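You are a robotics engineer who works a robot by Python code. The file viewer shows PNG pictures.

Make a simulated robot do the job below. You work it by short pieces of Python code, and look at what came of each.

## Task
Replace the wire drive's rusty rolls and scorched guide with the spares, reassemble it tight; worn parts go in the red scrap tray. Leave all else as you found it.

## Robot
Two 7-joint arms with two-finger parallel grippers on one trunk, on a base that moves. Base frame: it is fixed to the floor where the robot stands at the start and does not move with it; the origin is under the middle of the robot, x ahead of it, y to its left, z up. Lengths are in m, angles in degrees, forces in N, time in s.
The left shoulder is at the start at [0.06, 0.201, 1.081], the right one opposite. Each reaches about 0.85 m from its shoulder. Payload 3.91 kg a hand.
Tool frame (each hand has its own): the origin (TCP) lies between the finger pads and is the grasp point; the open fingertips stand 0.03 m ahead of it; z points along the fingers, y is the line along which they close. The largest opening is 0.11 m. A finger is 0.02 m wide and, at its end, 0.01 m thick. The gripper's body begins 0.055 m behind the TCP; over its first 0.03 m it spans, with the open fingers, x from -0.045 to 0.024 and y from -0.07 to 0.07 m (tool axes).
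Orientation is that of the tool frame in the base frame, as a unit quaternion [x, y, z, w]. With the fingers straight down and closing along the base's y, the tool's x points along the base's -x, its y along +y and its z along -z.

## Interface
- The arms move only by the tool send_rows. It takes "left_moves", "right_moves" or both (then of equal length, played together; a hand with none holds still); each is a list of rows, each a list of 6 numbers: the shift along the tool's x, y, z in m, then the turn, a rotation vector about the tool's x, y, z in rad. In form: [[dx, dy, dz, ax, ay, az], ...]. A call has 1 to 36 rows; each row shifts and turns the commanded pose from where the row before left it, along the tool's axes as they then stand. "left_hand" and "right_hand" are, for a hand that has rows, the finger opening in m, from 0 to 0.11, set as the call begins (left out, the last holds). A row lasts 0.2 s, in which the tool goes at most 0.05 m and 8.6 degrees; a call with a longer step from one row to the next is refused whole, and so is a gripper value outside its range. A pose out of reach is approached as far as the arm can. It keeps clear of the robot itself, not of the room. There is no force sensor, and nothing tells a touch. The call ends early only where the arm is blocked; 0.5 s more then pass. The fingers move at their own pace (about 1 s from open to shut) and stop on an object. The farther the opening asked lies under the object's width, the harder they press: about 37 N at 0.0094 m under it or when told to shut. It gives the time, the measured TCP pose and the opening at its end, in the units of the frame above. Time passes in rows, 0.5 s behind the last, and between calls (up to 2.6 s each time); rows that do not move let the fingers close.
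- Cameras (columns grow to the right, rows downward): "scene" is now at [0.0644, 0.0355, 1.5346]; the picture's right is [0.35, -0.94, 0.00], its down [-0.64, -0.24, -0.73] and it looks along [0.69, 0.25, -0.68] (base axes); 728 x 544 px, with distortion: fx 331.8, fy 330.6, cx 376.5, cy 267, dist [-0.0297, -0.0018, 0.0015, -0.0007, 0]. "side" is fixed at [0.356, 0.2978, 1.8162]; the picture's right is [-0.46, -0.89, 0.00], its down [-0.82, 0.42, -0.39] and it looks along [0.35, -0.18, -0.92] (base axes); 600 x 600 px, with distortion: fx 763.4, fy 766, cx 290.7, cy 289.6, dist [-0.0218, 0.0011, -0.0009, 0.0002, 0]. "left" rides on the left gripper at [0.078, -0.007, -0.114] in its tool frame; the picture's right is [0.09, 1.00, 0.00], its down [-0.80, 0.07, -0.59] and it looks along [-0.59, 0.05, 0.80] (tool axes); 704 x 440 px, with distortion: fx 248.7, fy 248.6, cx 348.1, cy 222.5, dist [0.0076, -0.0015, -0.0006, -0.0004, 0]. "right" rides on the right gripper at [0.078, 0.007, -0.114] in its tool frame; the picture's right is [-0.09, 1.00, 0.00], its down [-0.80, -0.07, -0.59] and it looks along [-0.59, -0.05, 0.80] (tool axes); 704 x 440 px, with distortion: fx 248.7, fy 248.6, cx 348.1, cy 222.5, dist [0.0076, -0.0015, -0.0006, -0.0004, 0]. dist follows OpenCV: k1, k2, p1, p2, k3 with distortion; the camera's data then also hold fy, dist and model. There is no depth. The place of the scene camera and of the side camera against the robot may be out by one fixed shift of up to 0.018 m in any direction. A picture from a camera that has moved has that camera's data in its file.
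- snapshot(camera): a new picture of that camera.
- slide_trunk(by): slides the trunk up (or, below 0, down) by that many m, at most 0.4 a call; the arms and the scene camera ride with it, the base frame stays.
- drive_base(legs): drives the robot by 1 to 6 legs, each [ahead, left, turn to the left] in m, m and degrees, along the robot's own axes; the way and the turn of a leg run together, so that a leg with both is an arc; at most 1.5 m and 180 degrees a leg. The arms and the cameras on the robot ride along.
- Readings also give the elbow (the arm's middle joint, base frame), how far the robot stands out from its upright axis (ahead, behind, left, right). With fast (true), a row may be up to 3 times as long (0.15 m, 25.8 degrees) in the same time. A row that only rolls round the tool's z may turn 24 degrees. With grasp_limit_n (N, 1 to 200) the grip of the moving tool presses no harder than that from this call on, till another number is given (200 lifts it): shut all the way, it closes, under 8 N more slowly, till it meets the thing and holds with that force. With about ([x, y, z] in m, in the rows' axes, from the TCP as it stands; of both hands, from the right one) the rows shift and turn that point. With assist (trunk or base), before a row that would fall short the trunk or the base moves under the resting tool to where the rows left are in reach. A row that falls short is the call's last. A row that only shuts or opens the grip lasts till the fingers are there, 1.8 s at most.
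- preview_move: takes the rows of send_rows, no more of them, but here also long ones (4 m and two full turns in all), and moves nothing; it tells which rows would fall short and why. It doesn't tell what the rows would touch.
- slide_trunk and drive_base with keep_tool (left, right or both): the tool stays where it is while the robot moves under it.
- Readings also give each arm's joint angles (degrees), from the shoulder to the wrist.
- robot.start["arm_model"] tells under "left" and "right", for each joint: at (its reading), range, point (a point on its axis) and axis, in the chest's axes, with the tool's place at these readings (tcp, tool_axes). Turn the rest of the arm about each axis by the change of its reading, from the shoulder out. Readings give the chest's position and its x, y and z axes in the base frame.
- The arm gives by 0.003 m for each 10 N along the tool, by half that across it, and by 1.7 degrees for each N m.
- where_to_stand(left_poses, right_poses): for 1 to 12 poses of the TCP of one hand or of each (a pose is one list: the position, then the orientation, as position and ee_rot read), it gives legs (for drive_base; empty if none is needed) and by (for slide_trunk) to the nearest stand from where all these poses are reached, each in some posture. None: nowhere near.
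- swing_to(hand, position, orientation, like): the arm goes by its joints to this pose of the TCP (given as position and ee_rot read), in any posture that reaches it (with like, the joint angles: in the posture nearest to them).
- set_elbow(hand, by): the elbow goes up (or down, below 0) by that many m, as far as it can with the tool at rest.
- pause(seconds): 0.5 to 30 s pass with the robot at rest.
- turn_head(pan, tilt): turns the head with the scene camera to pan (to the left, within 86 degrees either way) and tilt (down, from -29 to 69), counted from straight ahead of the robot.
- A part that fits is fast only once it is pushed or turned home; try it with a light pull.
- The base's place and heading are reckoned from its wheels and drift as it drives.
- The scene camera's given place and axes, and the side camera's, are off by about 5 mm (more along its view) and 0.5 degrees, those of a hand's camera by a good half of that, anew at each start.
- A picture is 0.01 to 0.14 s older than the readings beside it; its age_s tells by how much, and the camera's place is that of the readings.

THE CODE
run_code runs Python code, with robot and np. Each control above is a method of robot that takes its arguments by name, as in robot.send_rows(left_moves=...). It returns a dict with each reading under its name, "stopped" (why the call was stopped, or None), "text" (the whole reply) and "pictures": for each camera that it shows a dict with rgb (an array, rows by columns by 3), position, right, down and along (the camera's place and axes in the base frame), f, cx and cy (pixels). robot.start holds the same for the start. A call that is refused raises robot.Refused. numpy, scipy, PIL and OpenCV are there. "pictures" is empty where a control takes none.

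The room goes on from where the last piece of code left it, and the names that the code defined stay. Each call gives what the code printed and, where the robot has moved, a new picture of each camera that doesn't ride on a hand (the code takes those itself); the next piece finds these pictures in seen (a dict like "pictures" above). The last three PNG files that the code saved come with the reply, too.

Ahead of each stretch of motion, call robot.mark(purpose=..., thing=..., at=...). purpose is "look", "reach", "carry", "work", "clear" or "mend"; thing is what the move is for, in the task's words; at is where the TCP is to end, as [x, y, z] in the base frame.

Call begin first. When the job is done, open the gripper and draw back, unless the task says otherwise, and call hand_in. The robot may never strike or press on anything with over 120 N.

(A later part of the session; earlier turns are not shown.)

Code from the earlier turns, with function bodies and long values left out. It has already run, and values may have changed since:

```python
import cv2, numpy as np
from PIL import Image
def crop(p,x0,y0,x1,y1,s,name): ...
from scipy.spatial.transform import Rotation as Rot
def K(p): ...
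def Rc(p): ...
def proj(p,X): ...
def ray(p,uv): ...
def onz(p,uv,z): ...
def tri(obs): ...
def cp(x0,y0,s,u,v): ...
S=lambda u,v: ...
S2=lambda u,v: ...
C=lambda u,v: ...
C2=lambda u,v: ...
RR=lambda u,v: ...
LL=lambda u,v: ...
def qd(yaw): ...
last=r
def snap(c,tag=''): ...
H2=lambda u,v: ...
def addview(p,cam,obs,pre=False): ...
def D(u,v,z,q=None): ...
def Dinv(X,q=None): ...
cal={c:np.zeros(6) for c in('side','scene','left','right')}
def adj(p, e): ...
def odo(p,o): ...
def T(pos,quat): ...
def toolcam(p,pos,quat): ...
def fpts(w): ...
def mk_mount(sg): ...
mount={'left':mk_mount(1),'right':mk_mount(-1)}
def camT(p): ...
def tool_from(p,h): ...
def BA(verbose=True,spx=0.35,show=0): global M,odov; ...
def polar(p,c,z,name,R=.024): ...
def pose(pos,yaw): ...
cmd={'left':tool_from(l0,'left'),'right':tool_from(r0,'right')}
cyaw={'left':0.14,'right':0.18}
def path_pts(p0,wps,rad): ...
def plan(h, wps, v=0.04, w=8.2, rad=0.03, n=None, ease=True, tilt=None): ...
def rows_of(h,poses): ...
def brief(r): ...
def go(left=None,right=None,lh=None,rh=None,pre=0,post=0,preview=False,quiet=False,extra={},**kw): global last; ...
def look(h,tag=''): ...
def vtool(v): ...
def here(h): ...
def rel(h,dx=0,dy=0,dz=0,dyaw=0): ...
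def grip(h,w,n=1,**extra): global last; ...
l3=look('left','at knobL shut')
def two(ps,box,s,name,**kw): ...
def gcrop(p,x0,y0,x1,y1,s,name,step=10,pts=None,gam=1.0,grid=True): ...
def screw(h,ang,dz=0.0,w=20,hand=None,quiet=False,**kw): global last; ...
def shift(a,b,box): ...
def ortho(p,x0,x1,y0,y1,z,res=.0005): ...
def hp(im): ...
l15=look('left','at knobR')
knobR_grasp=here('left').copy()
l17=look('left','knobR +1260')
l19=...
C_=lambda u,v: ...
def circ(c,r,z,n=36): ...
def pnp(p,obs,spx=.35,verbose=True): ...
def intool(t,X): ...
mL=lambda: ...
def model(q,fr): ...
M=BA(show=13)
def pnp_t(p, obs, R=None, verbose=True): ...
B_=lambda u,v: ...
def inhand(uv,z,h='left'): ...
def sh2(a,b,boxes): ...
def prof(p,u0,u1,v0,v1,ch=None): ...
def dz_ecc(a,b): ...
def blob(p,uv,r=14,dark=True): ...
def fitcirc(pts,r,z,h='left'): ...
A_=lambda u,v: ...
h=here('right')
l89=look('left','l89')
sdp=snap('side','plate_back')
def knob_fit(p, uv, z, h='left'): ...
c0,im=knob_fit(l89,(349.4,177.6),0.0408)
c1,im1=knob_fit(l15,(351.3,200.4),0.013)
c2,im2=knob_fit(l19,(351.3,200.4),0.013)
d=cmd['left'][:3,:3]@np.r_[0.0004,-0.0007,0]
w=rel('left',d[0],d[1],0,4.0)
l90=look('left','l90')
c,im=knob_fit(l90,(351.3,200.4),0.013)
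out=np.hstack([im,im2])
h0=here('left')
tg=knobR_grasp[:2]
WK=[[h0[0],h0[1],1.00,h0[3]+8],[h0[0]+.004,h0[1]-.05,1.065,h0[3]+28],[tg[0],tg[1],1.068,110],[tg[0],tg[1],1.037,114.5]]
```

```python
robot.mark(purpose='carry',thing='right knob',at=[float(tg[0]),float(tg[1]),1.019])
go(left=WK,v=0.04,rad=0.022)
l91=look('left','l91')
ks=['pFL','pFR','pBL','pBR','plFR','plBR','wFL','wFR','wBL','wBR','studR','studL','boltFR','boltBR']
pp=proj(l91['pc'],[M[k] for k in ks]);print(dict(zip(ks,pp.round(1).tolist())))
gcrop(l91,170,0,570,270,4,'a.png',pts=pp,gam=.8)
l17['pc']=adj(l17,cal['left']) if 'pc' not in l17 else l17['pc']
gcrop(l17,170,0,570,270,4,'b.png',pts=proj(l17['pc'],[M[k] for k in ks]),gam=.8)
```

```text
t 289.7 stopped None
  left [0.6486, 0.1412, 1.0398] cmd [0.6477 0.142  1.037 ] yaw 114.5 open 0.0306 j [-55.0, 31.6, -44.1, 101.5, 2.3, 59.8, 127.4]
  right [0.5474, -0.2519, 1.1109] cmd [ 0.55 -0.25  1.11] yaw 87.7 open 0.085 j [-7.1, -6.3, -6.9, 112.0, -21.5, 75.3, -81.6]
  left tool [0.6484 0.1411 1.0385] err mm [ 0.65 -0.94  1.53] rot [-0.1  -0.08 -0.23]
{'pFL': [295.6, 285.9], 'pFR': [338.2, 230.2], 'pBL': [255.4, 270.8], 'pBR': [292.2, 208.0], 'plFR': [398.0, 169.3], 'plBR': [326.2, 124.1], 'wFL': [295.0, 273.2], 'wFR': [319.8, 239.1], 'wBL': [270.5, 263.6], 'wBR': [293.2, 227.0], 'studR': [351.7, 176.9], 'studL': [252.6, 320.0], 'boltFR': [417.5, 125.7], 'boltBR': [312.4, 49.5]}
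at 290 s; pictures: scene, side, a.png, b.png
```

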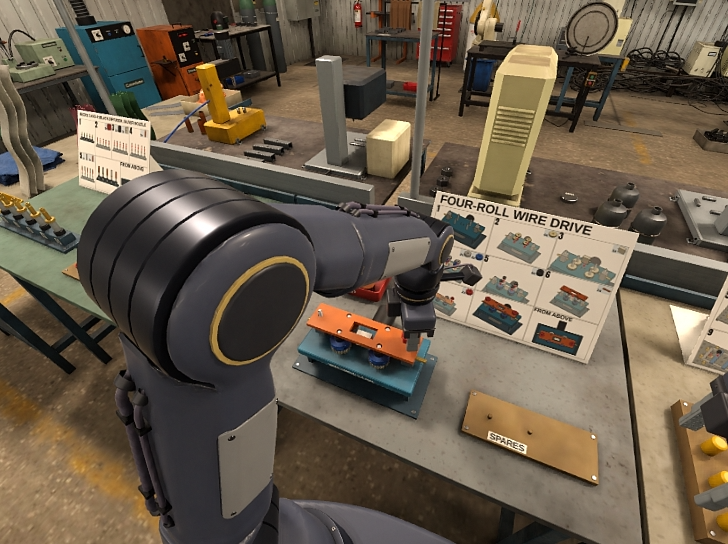

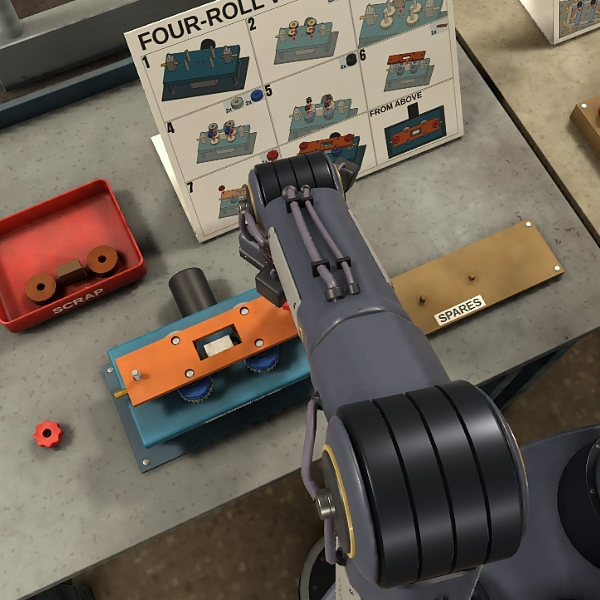

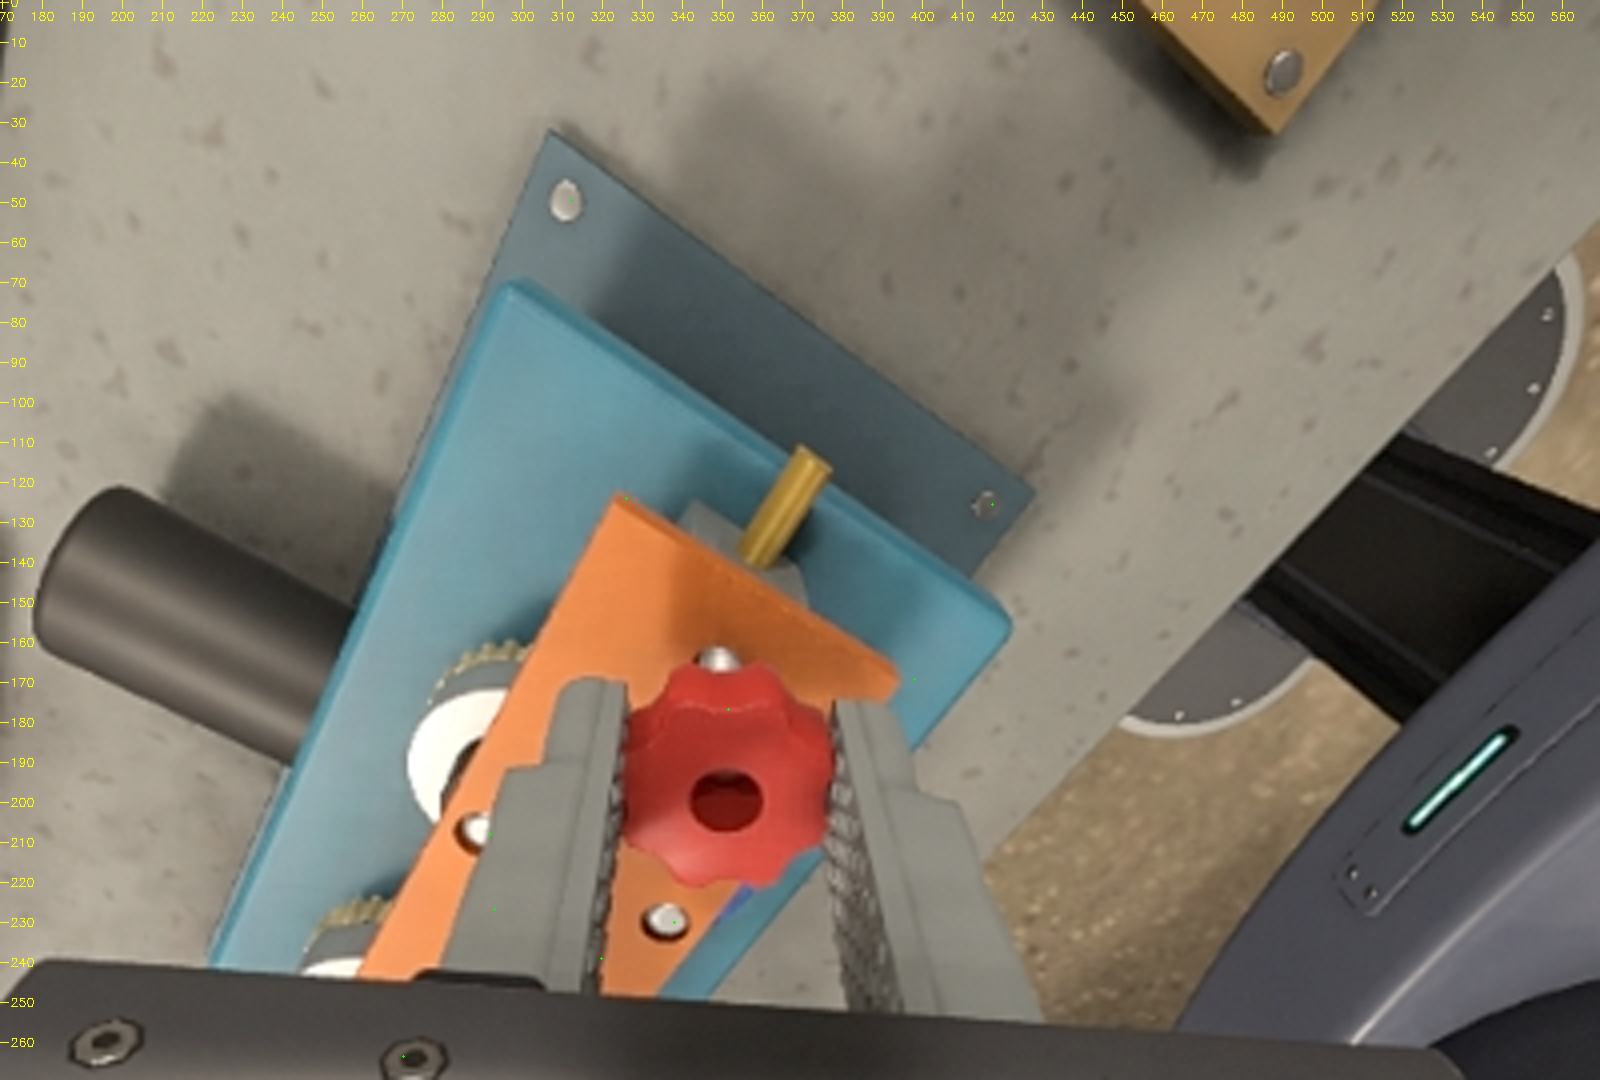

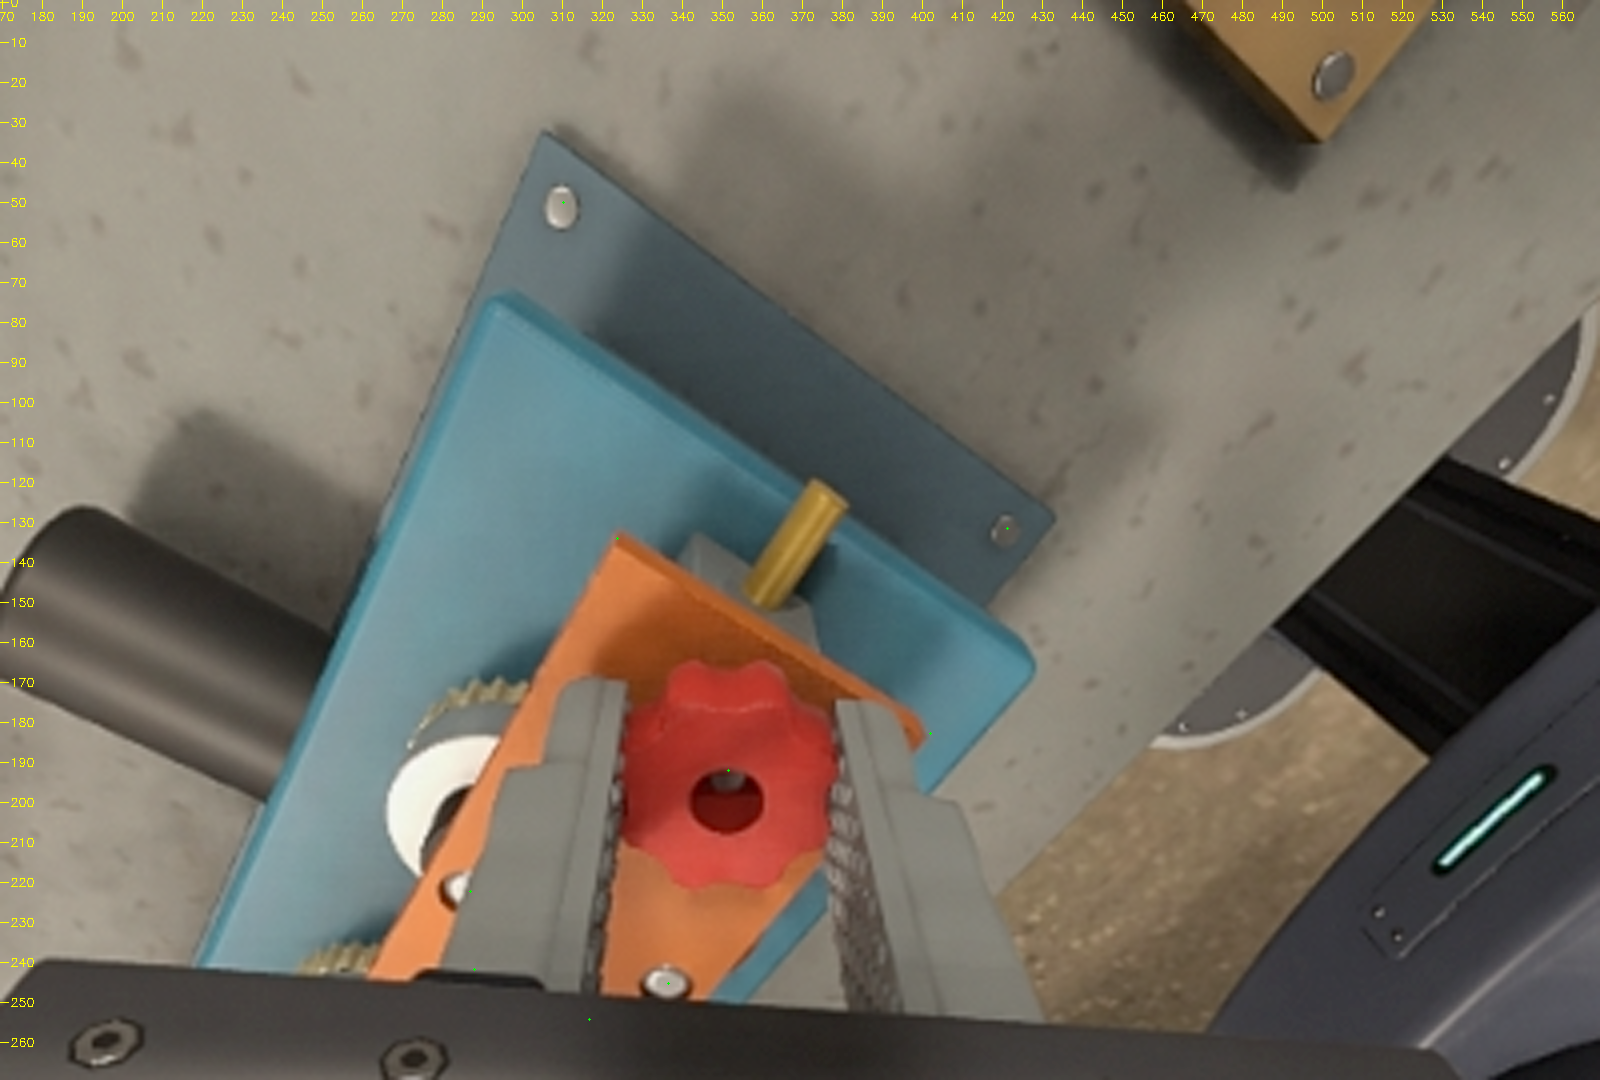

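```python
two([l91,l17],(275,105,385,255),8,'a.png',gam=.8)
print(proj(l91['pc'],[M[k] for k in ['spFL','spBL']]))
```

```text
[[491.8     17.0389]
 [427.9865 -48.8814]]
at 290 s; pictures: a.png
```

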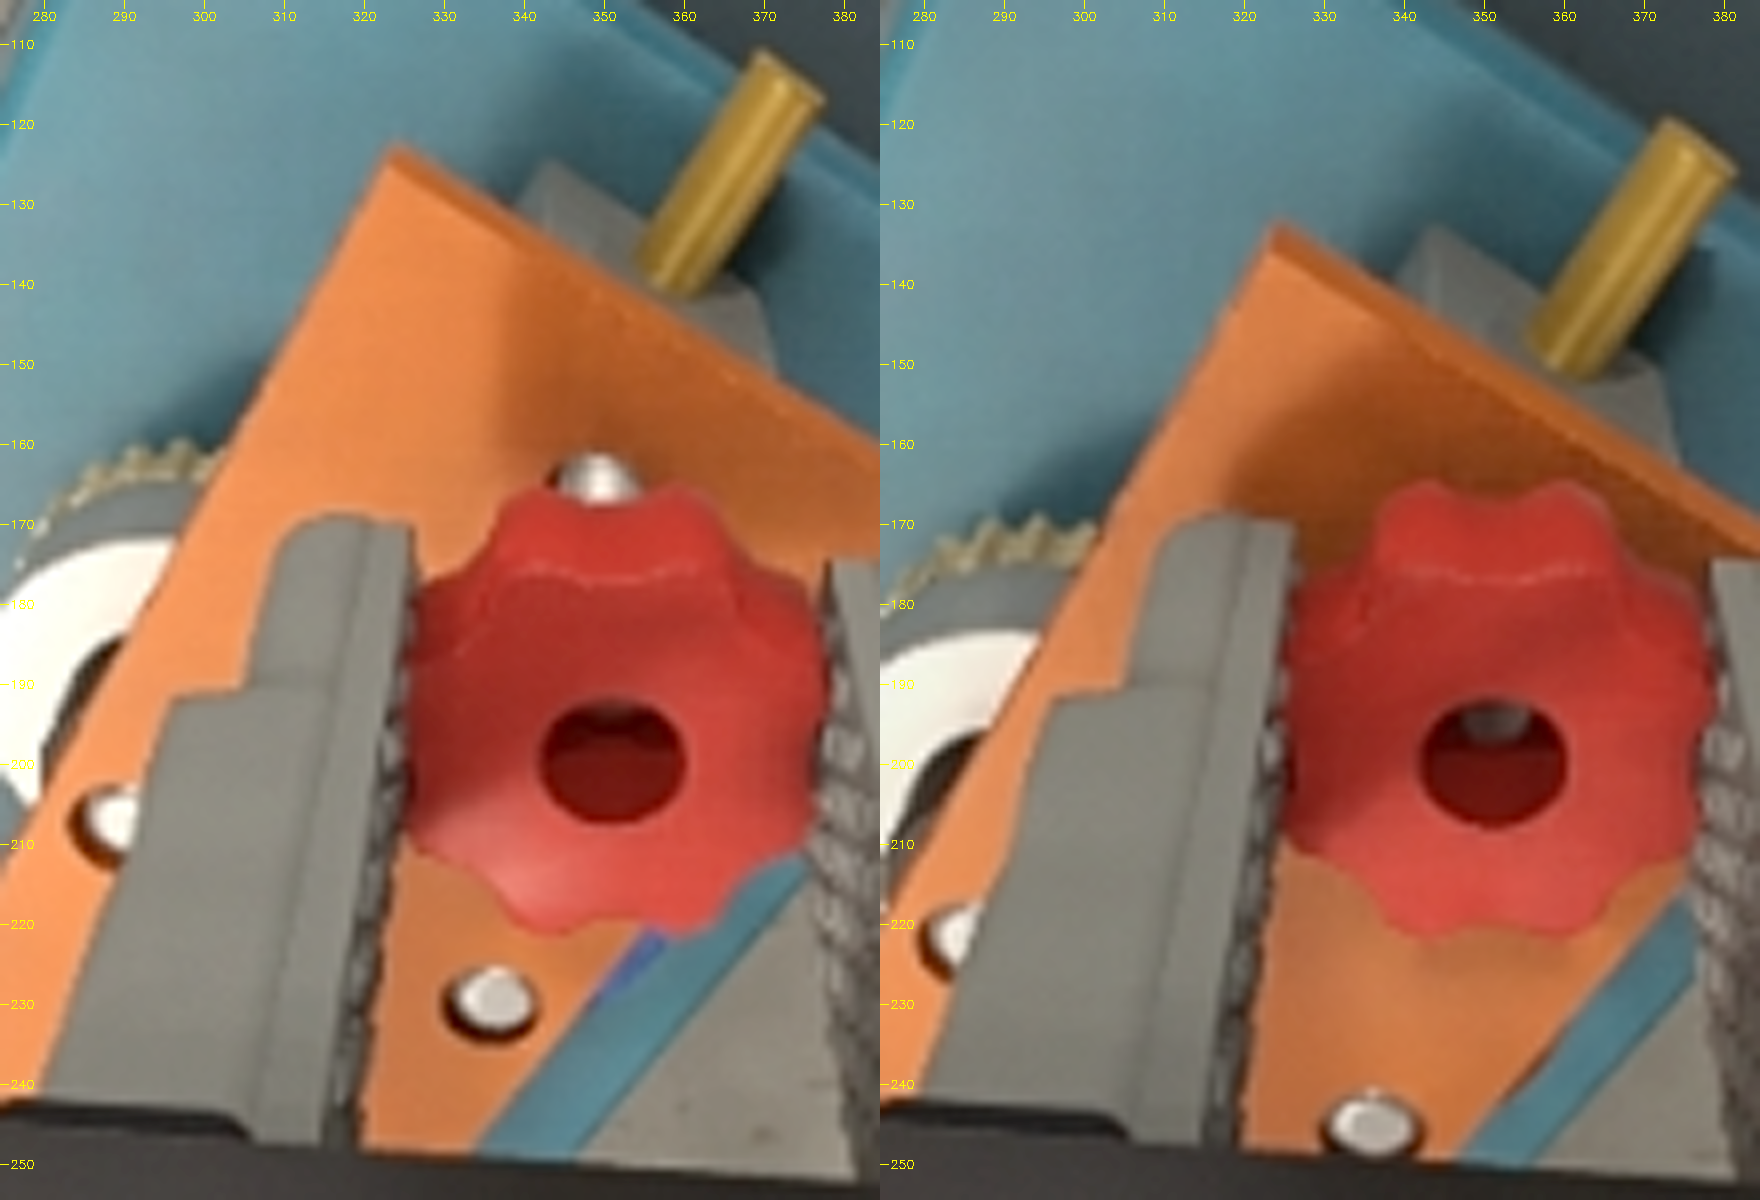

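```python
c4=lambda u,v:cp(170,0,4,u,v);c8=lambda u,v:cp(275,105,8,u,v)
o91={'boltBR':c4(565,200),'boltFR':c4(985,504),'tFR':c8(497,997),'spFL':c4(1283,72)}
o17={'boltBR':c4(561,206),'boltFR':c4(1005,530),'tFR':c8(1373-880,1124),'spFL':c4(1333,76)}
t17=pnp_t(l17,o17)
# anchor extra points from the reference view
pc17=adj(l17,cal['left'])
m=adj(mount['left'],cal['left'])
def anchor(t,uv,z):
    d=t[:3,:3]@ray(m,uv);o=t[:3,:3]@m['position']+t[:3,3];return o+d*(z-o[2])/d[2]
ex=[(c8(1677-880+22,140),c8(790,73),0.951),(c8(1435-880,226),c8(552,160),0.930),(c4(543,130),c4(550,129),0.864),(c4(1057,519),c4(1036,493),0.864)]
A={}
for k in o17: A[tuple(anchor(t17,o17[k],M[k][2]))]=o91[k]
for a,b,z in ex: A[tuple(anchor(t17,a,z))]=b
t91=pnp_t(l91,A)
print('stud in tool, ref',intool(t17,M['studR'])*1000,'now',intool(t91,M['studR'])*1000)
print('hole ref',inhand(c8(1494-880,763),0.013)*1000,'now',inhand(c8(613,763),0.013)*1000)
print('stud foot front edge',inhand(c8(599,454),t91[2,3]-0.979)*1000)
```

```text
tool [0.6484 0.1396 1.0194] -cmd [ 0.66 -2.37  0.81] [ 0.06 -0.09  0.23] res 0.29
tool [0.6474 0.1401 1.0392] -cmd [-0.3  -1.93  2.19] [ 0.01 -0.07 -0.15] res 0.31
stud in tool, ref [ 0.129  -0.1729 21.771 ] now [ 0.9068 -0.8501 41.5461]
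hole ref [ 0.2748 -0.1827 13.    ] now [ 0.2684 -0.2549 13.    ]
stud foot front edge [ 4.0893 -1.2465 60.1856]
at 290 s; pictures: none, as the robot has not moved
```

```python
dd=cmd['left'][:3,:3]@np.r_[0.0007,-0.0007,0];print(dd)
w1=rel('left',dd[0],dd[1],-0.002);w2=w1.copy();w2[2]=1.0175
go(left=[w1,w2],v=0.005,rad=0.0005)
l92=look('left','l92')
two([l92,l17],(275,105,385,255),8,'a.png',gam=.8)
print(sh2(l17,l92,[(300,40,320,62),(410,120,432,142),(355,115,385,155),(328,238,346,249),(340,190,362,210)]))
```

```text
[ 0.0009 -0.0003  0.    ]
t 291.1 stopped None
  left [0.6492, 0.1397, 1.021] cmd [0.6486 0.1417 1.0175] yaw 114.5 open 0.0306 j [-53.6, 33.3, -43.2, 102.9, 3.3, 56.5, 126.6]
  right [0.5472, -0.2523, 1.1109] cmd [ 0.55 -0.25  1.11] yaw 87.7 open 0.085 j [-7.1, -6.3, -6.9, 112.1, -21.6, 75.3, -81.6]
  left tool [0.6486 0.1394 1.0209] err mm [-0.05 -2.26  3.41] rot [-0.15 -0.31 -0.29]
[[0.23000000417232513, 2.5399999618530273, 0.9900000095367432], [-0.5400000214576721, 0.5199999809265137, 0.9800000190734863], [-0.5600000023841858, 0.5400000214576721, 1.0], [0.5600000023841858, -0.6600000262260437, 0.949999988079071], [-0.18000000715255737, -0.5400000214576721, 0.9900000095367432]]
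at 291 s; pictures: scene, side, a.png
```

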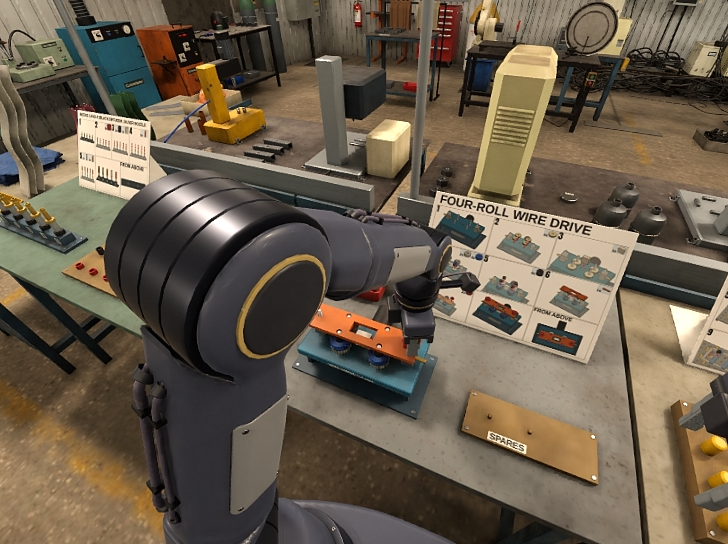

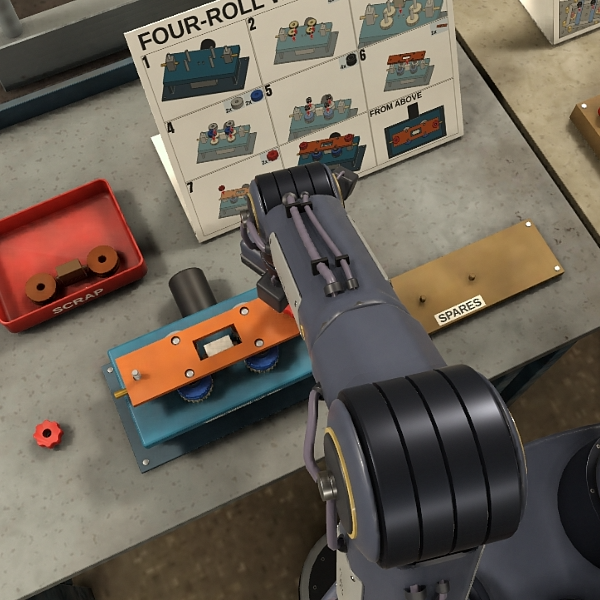

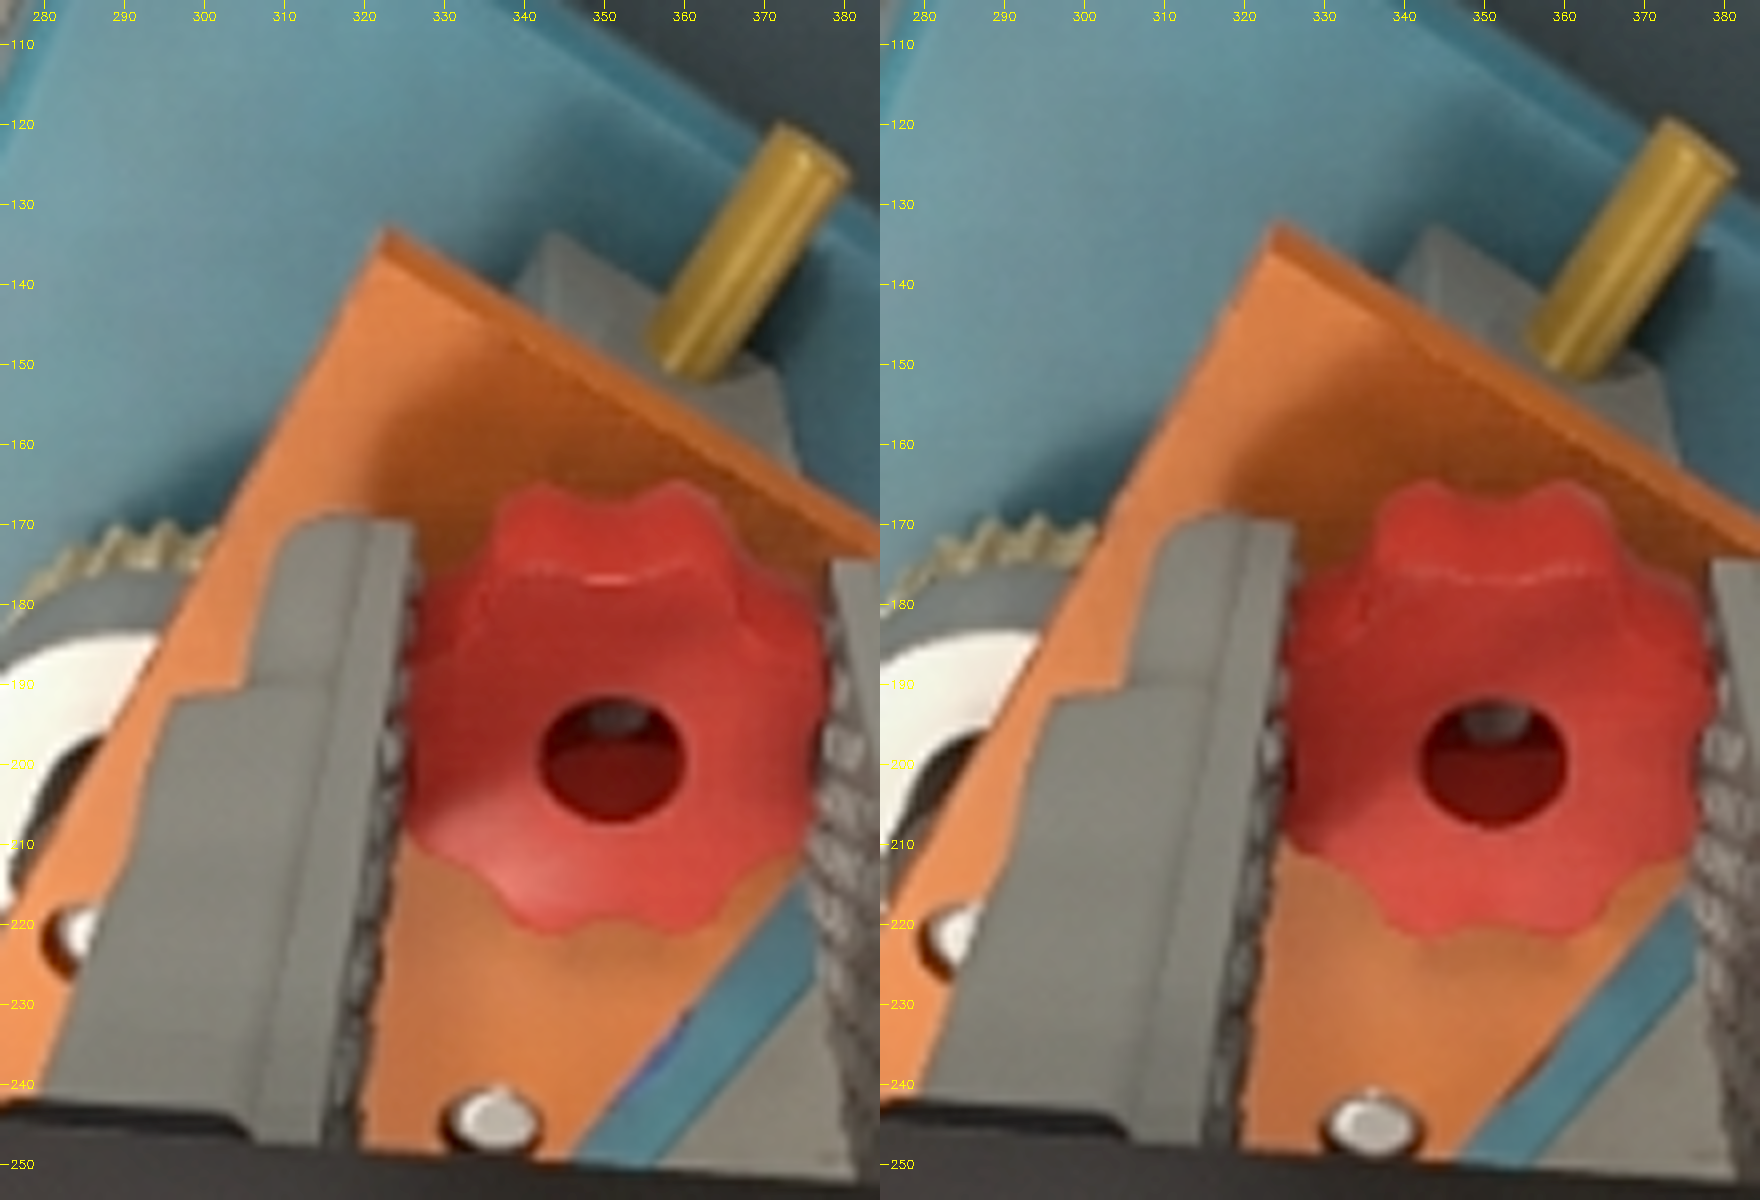

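```python
robot.mark(purpose='work',thing='right knob',at=[0.6486,0.1417,1.0135])
screw('left',-315,dz=-0.0008,w=22)
l93=look('left','l93')
two([l92,l93,l15],(315,160,385,230),8,'a.png',gam=.7)
```

```text
t 294.7 left [0.648, 0.1408, 1.0198] cmd [0.6486 0.1417 1.0167] yaw -200.5 open 0.0306 j7 -156.5
  left tool [0.6488 0.1391 1.0205] err mm [ 0.14 -2.55  3.84] rot [ 0.05 -0.06  0.04]
at 295 s; pictures: scene, side, a.png
```

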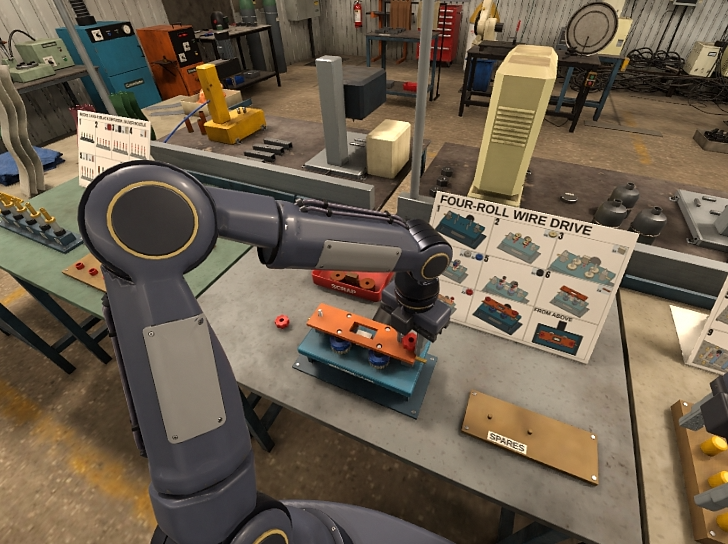

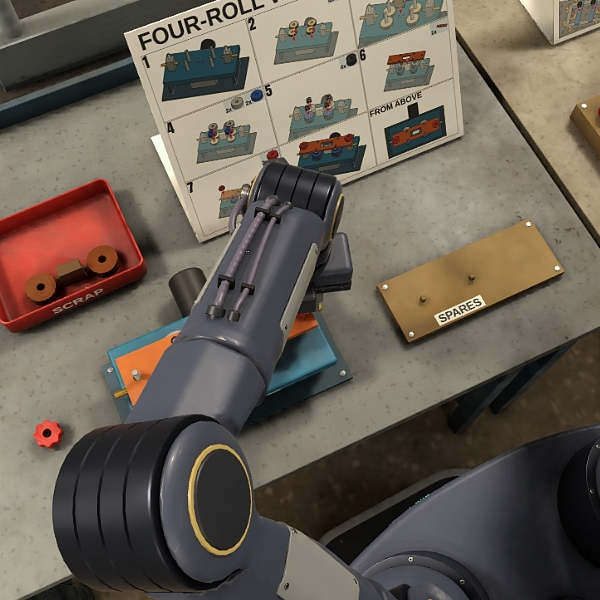

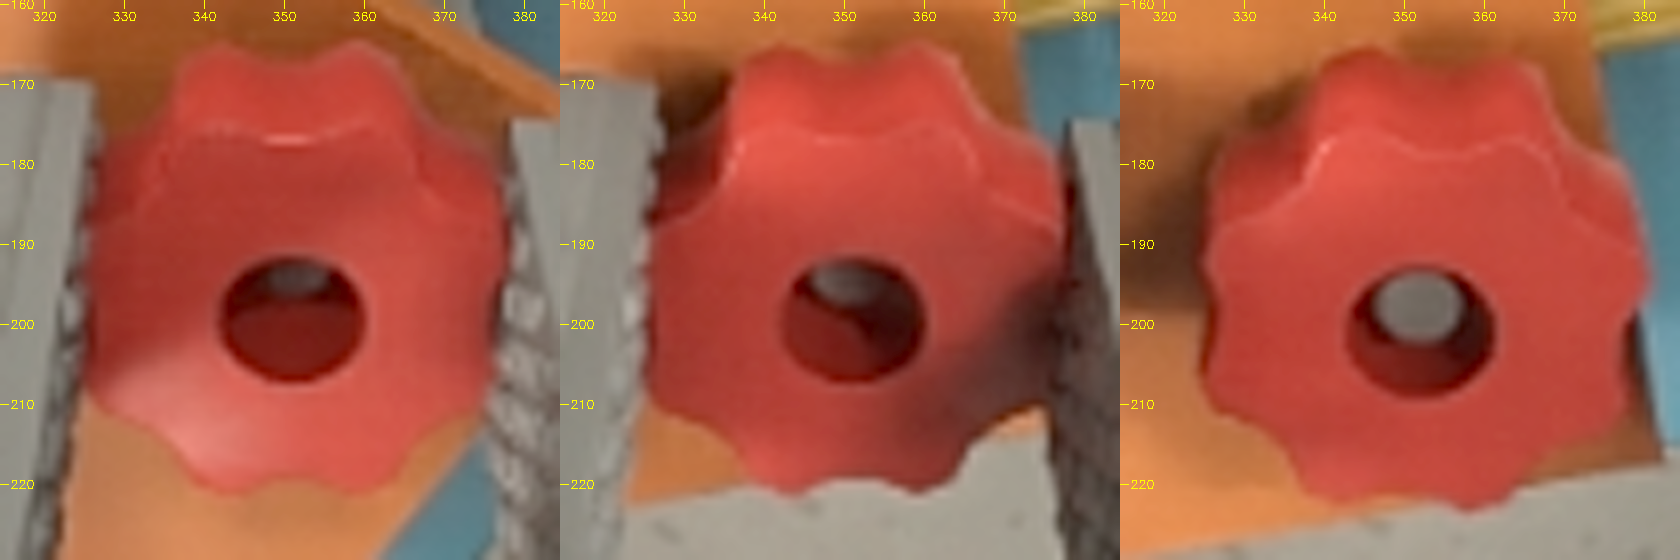

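```python
def gap(p,verbose=False):
    # rows of the stud's far edge and of the bore's far edge, along the bore's centre column
    im=p['rgb'].astype(np.float32);best=None
    R=cv2.resize(im[180:220,335:368],None,fx=8,fy=8,interpolation=cv2.INTER_CUBIC)
    col=R[:,int((351.3-335+.5)*8)-10:int((351.3-335+.5)*8)+10].mean(1);y=180+(np.arange(len(col))+.5)/8-.5
    g=col[:,1];r=col[:,0];dg=np.gradient(cv2.GaussianBlur(g[:,None],(0,0),3).ravel());dr=np.gradient(cv2.GaussianBlur(r[:,None],(0,0),3).ravel())
    m1=(y>194)&(y<206);m2=(y>205)&(y<214)
    a=y[m1][np.argmin(dg[m1])];b=y[m2][np.argmax(dr[m2])]
    return round(a,2),round(b,2),round(b-a,2)
for n in ['l2','l3','l15','l16','l17','l92','l93']: print(n,gap(globals()[n]))
def stroke(ang=315,dz=-0.001,back=315):
    screw('left',back,w=22,hand=0.048,quiet=True)
    r=grip('left',0.0)
    assert 0.028<r['left_opening']<0.034
    return screw('left',-ang,dz=dz,w=22)
ks_=[]
for i in range(2):
    r=stroke();p=look('left');ks_.append(p);print(gap(p))
    if r['stopped'] or r['left_opening']>0.0315: break
two([l93]+ks_,(315,160,385,230),8,'a.png',gam=.7)
```

```text
l2 (np.float64(201.56), np.float64(208.56), np.float64(7.0))
l3 (np.float64(201.56), np.float64(208.56), np.float64(7.0))
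l15 (np.float64(201.94), np.float64(209.31), np.float64(7.38))
l16 (np.float64(200.69), np.float64(208.69), np.float64(8.0))
l17 (np.float64(197.06), np.float64(208.31), np.float64(11.25))
l92 (np.float64(196.19), np.float64(207.44), np.float64(11.25))
l93 (np.float64(197.44), np.float64(207.44), np.float64(10.0))
t 300.1 stopped None
  left [0.6482, 0.1405, 1.0196] cmd [0.6486 0.1417 1.0167] yaw 114.5 open 0.0307 j [-53.2, 33.5, -42.8, 103.0, 2.9, 56.3, 127.3]
  right [0.5474, -0.2519, 1.1108] cmd [ 0.55 -0.25  1.11] yaw 87.7 open 0.085 j [-7.1, -6.3, -6.9, 112.0, -21.5, 75.4, -81.6]
t 303.7 left [0.6477, 0.1401, 1.0186] cmd [0.6486 0.1417 1.0157] yaw -200.5 open 0.0307 j7 -156.3
  left tool [0.6482 0.1392 1.0176] err mm [-0.39 -2.41  1.87] rot [ 0.14  0.01 -0.24]
(np.float64(198.56), np.float64(208.31), np.float64(9.75))
t 309.2 stopped None
  left [0.6486, 0.1399, 1.0153] cmd [0.6486 0.1417 1.0157] yaw 114.5 open 0.0306 j [-52.7, 33.6, -42.2, 103.2, 2.8, 55.9, 127.4]
  right [0.5475, -0.2519, 1.1109] cmd [ 0.55 -0.25  1.11] yaw 87.7 open 0.085 j [-7.1, -6.3, -6.9, 112.1, -21.5, 75.3, -81.6]
t 312.8 left [0.6481, 0.1406, 1.0145] cmd [0.6486 0.1417 1.0147] yaw -200.5 open 0.0306 j7 -155.9
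  left tool [0.6489 0.1401 1.0147] err mm [ 0.3  -1.52  0.  ] rot [ 0.16  0.03 -0.36]
(np.float64(200.94), np.float64(209.44), np.float64(8.5))
at 313 s; pictures: scene, side, a.png
```

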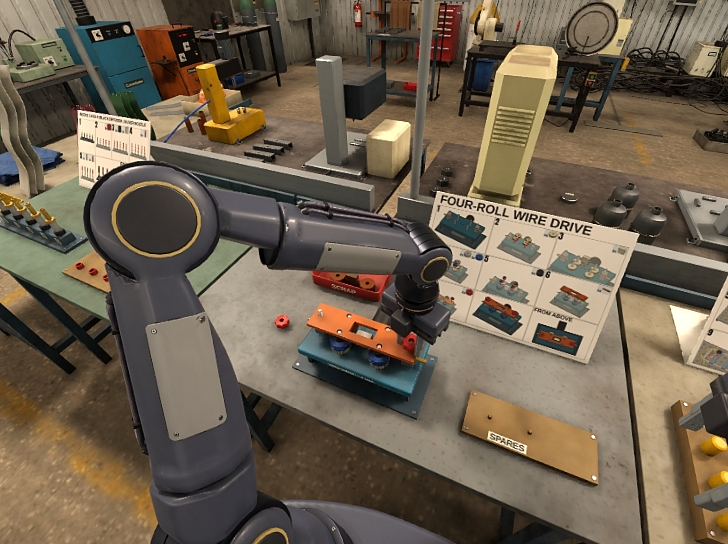

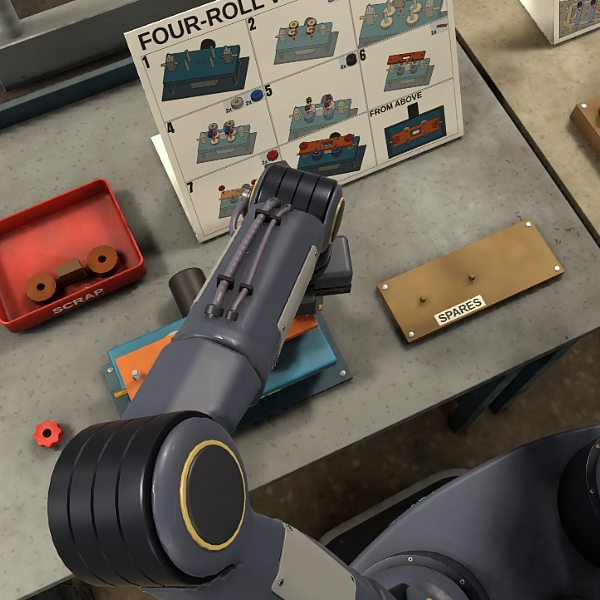

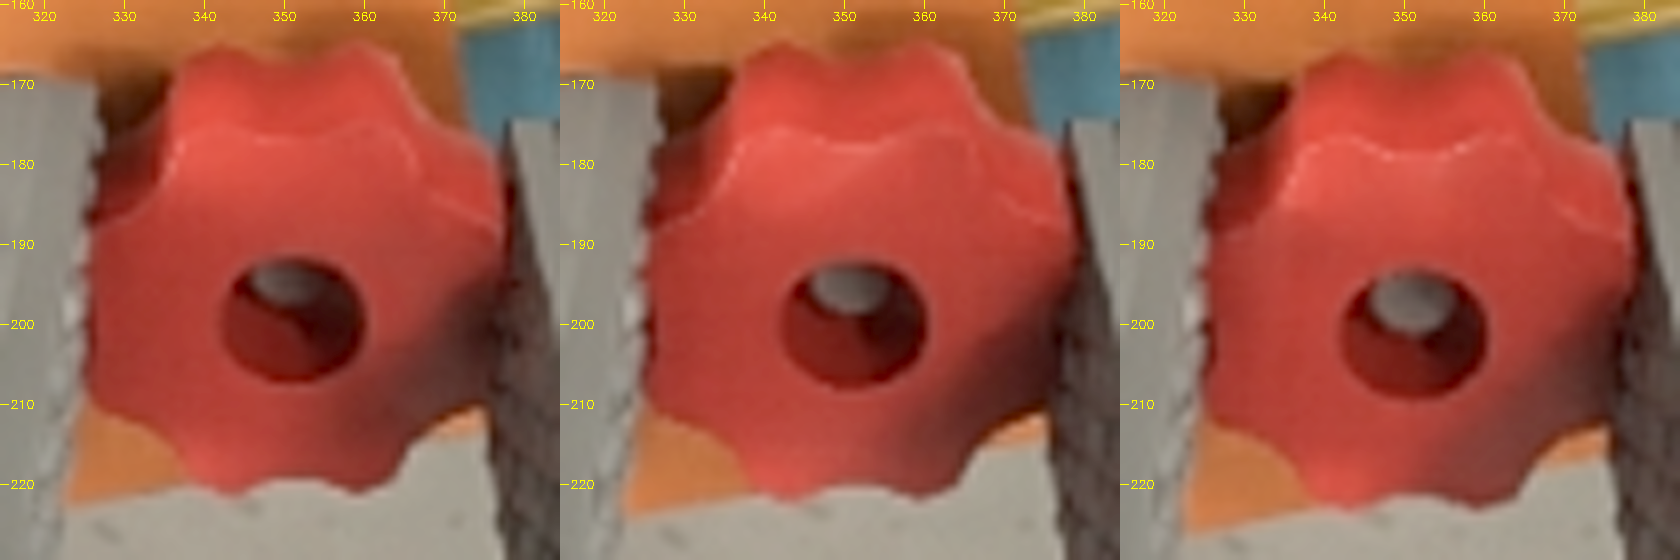

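```python
def yawlag(r=None):
    r=r or last
    R=Rot.from_quat(r['left_ee_rot']).as_matrix()
    return Rot.from_matrix(R@cmd['left'][:3,:3].T).as_rotvec(degrees=True)[2]
def lobe(p,z=0.0125):
    # phase of the lobes on the far half of the knob's top, in the tool frame
    a,b,g=gap(p);c0=inhand((351.3,b-8.2),z);m=adj(mount['left'],cal['left'])
    th=np.radians(np.arange(180-45,180+45,1.0));rr=np.arange(0.012,0.0205,0.0001)
    Pn=np.stack([c0[0]+np.outer(np.cos(th),rr).ravel(),c0[1]+np.outer(np.sin(th),rr).ravel(),np.full(len(th)*len(rr),z)],1)
    U=proj(m,Pn).astype(np.float32).reshape(len(th),len(rr),2)
    im=cv2.remap(p['rgb'],U[...,0],U[...,1],cv2.INTER_LINEAR).astype(np.float32)
    red=np.clip(((im[...,0]-im[...,1])/(im[...,0]+10)-0.45)/0.15,0,1)*np.clip((im[...,2]/(im[...,1]+1)-0.62)/0.15,0,1)
    e=red.sum(1);ph=np.angle(np.sum((e-e.mean())*np.exp(8j*th)))/8
    return round(float((np.degrees(ph))%45-22.5),1)
for n in ['l3','l15','l19','l90','l92','l93']: print(n,lobe(globals()[n]))
print([lobe(p) for p in ks_],yawlag())
r=stroke(270,dz=-0.0007);p4=look('left');print('lag',yawlag(),gap(p4),lobe(p4))
two([ks_[-1],p4,l15],(315,160,385,230),8,'a.png',gam=.7)
```

```text
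l3 -1.1
l15 -2.5
l19 -5.0
l90 -5.5
l92 -7.3
l93 -5.5
[-5.9, -4.9] -0.4787794611664578
t 318.1 stopped None
  left [0.6474, 0.1393, 1.0165] cmd [0.6486 0.1417 1.0147] yaw 114.5 open 0.0306 j [-52.5, 33.7, -42.0, 103.2, 2.8, 55.6, 127.4]
  right [0.5474, -0.2519, 1.1108] cmd [ 0.55 -0.25  1.11] yaw 87.7 open 0.085 j [-7.1, -6.2, -7.0, 112.1, -21.6, 75.1, -81.7]
t 321.3 left [0.6481, 0.1397, 1.0149] cmd [0.6486 0.1417 1.014 ] yaw -155.5 open 0.0306 j7 -113.7
  left tool [0.6482 0.1392 1.0145] err mm [-0.44 -2.44  0.48] rot [ 0.06  0.1  -0.16]
lag -0.15049748430649987 (np.float64(200.94), np.float64(208.69), np.float64(7.75)) -5.8
at 321 s; pictures: scene, side, a.png
```

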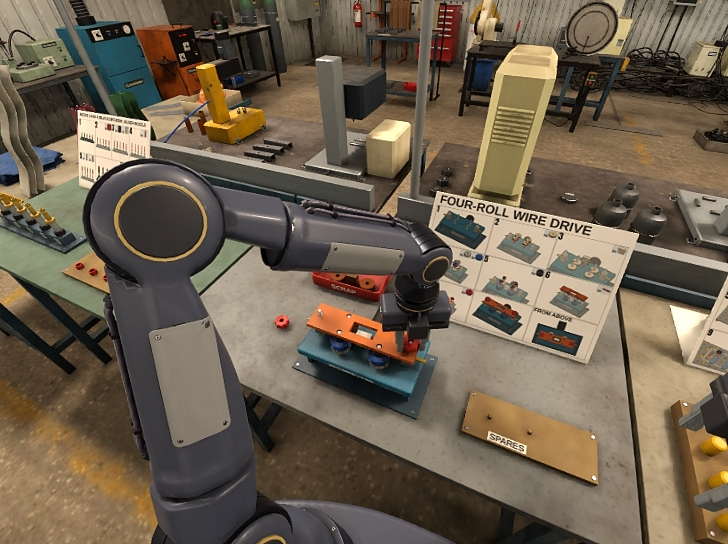

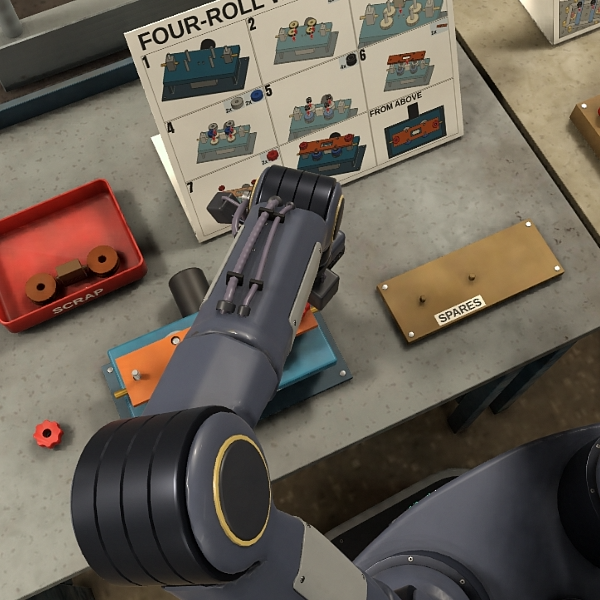

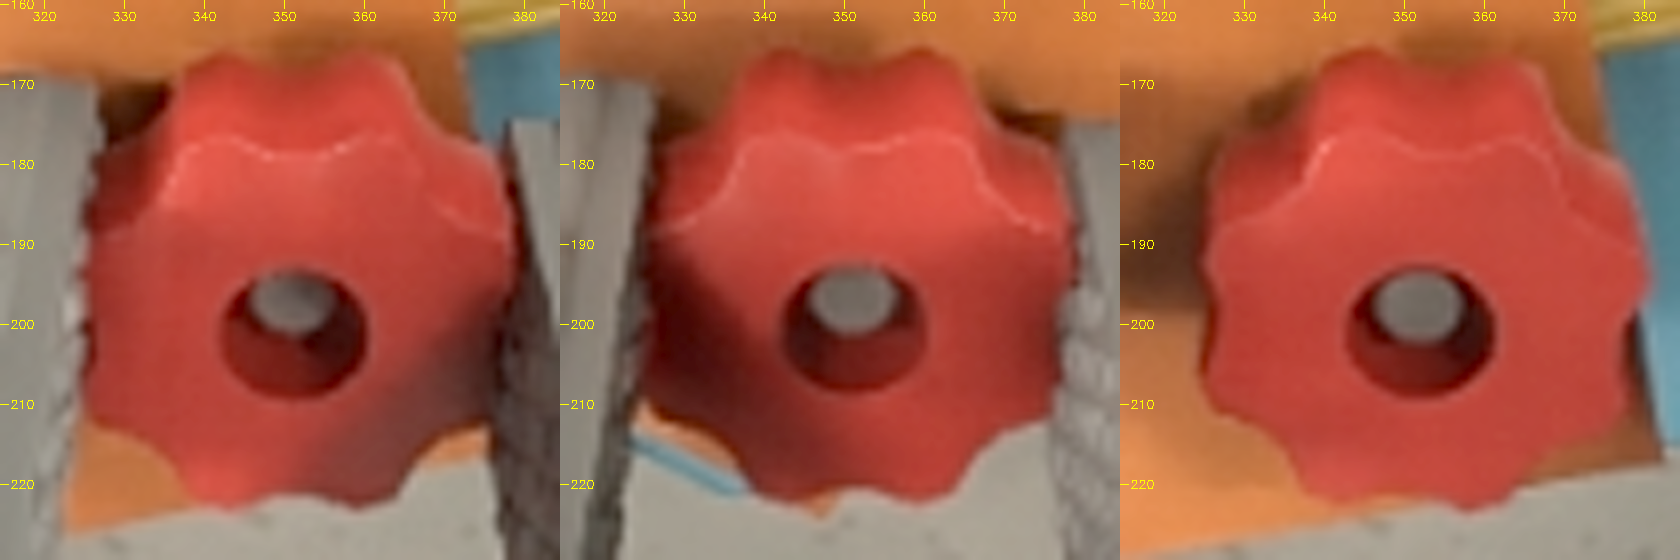

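```python
r=stroke(90,dz=-0.0004,back=270);p=look('left');print('lag',yawlag(),gap(p),lobe(p))
steps=[p]
def tighten(limit,step=30):
    while cyaw['left']-step>=limit-1e-6:
        p=steps[-1]
        if last['stopped'] or last['left_opening']>0.0311 or yawlag()>0.5 or abs(lobe(p)+5.7)>3: break
        screw('left',-step,w=20);p=snap('left','');steps.append(p);print('   lag %.2f'%yawlag(),gap(p),lobe(p))
tighten(-200.5)
two([steps[0],steps[-1],l15],(315,160,385,230),8,'a.png',gam=.7)
```

```text
t 326.2 stopped None
  left [0.6472, 0.1412, 1.0148] cmd [0.6486 0.1417 1.014 ] yaw 114.5 open 0.0306 j [-51.5, 33.0, -40.6, 103.4, 1.7, 55.5, 128.2]
  right [0.5474, -0.2519, 1.1108] cmd [ 0.55 -0.25  1.11] yaw 87.7 open 0.085 j [-7.1, -6.3, -6.9, 112.1, -21.5, 75.3, -81.6]
t 327.8 left [0.6496, 0.1414, 1.0148] cmd [0.6486 0.1417 1.0136] yaw 24.5 open 0.0306 j7 50.1
  left tool [0.6488 0.1408 1.0154] err mm [ 0.14 -0.83  1.83] rot [-0.07 -0.06 -0.36]
lag -0.26247933054962547 (np.float64(200.56), np.float64(207.44), np.float64(6.88)) -5.4
t 328.7 left [0.6496, 0.1409, 1.0147] cmd [0.6486 0.1417 1.0136] yaw -5.5 open 0.0306 j7 23.4
   lag -0.23 (np.float64(200.44), np.float64(207.56), np.float64(7.12)) -7.4
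t 329.8 left [0.6493, 0.1383, 1.0143] cmd [0.6486 0.1417 1.0136] yaw -35.5 open 0.0306 j7 -3.2
   lag -0.14 (np.float64(200.56), np.float64(207.56), np.float64(7.0)) -4.3
t 330.8 left [0.6489, 0.1381, 1.0142] cmd [0.6486 0.1417 1.0136] yaw -65.5 open 0.0306 j7 -30.9
   lag -0.51 (np.float64(200.69), np.float64(207.56), np.float64(6.88)) 1.7
at 331 s; pictures: scene, side, a.png
```

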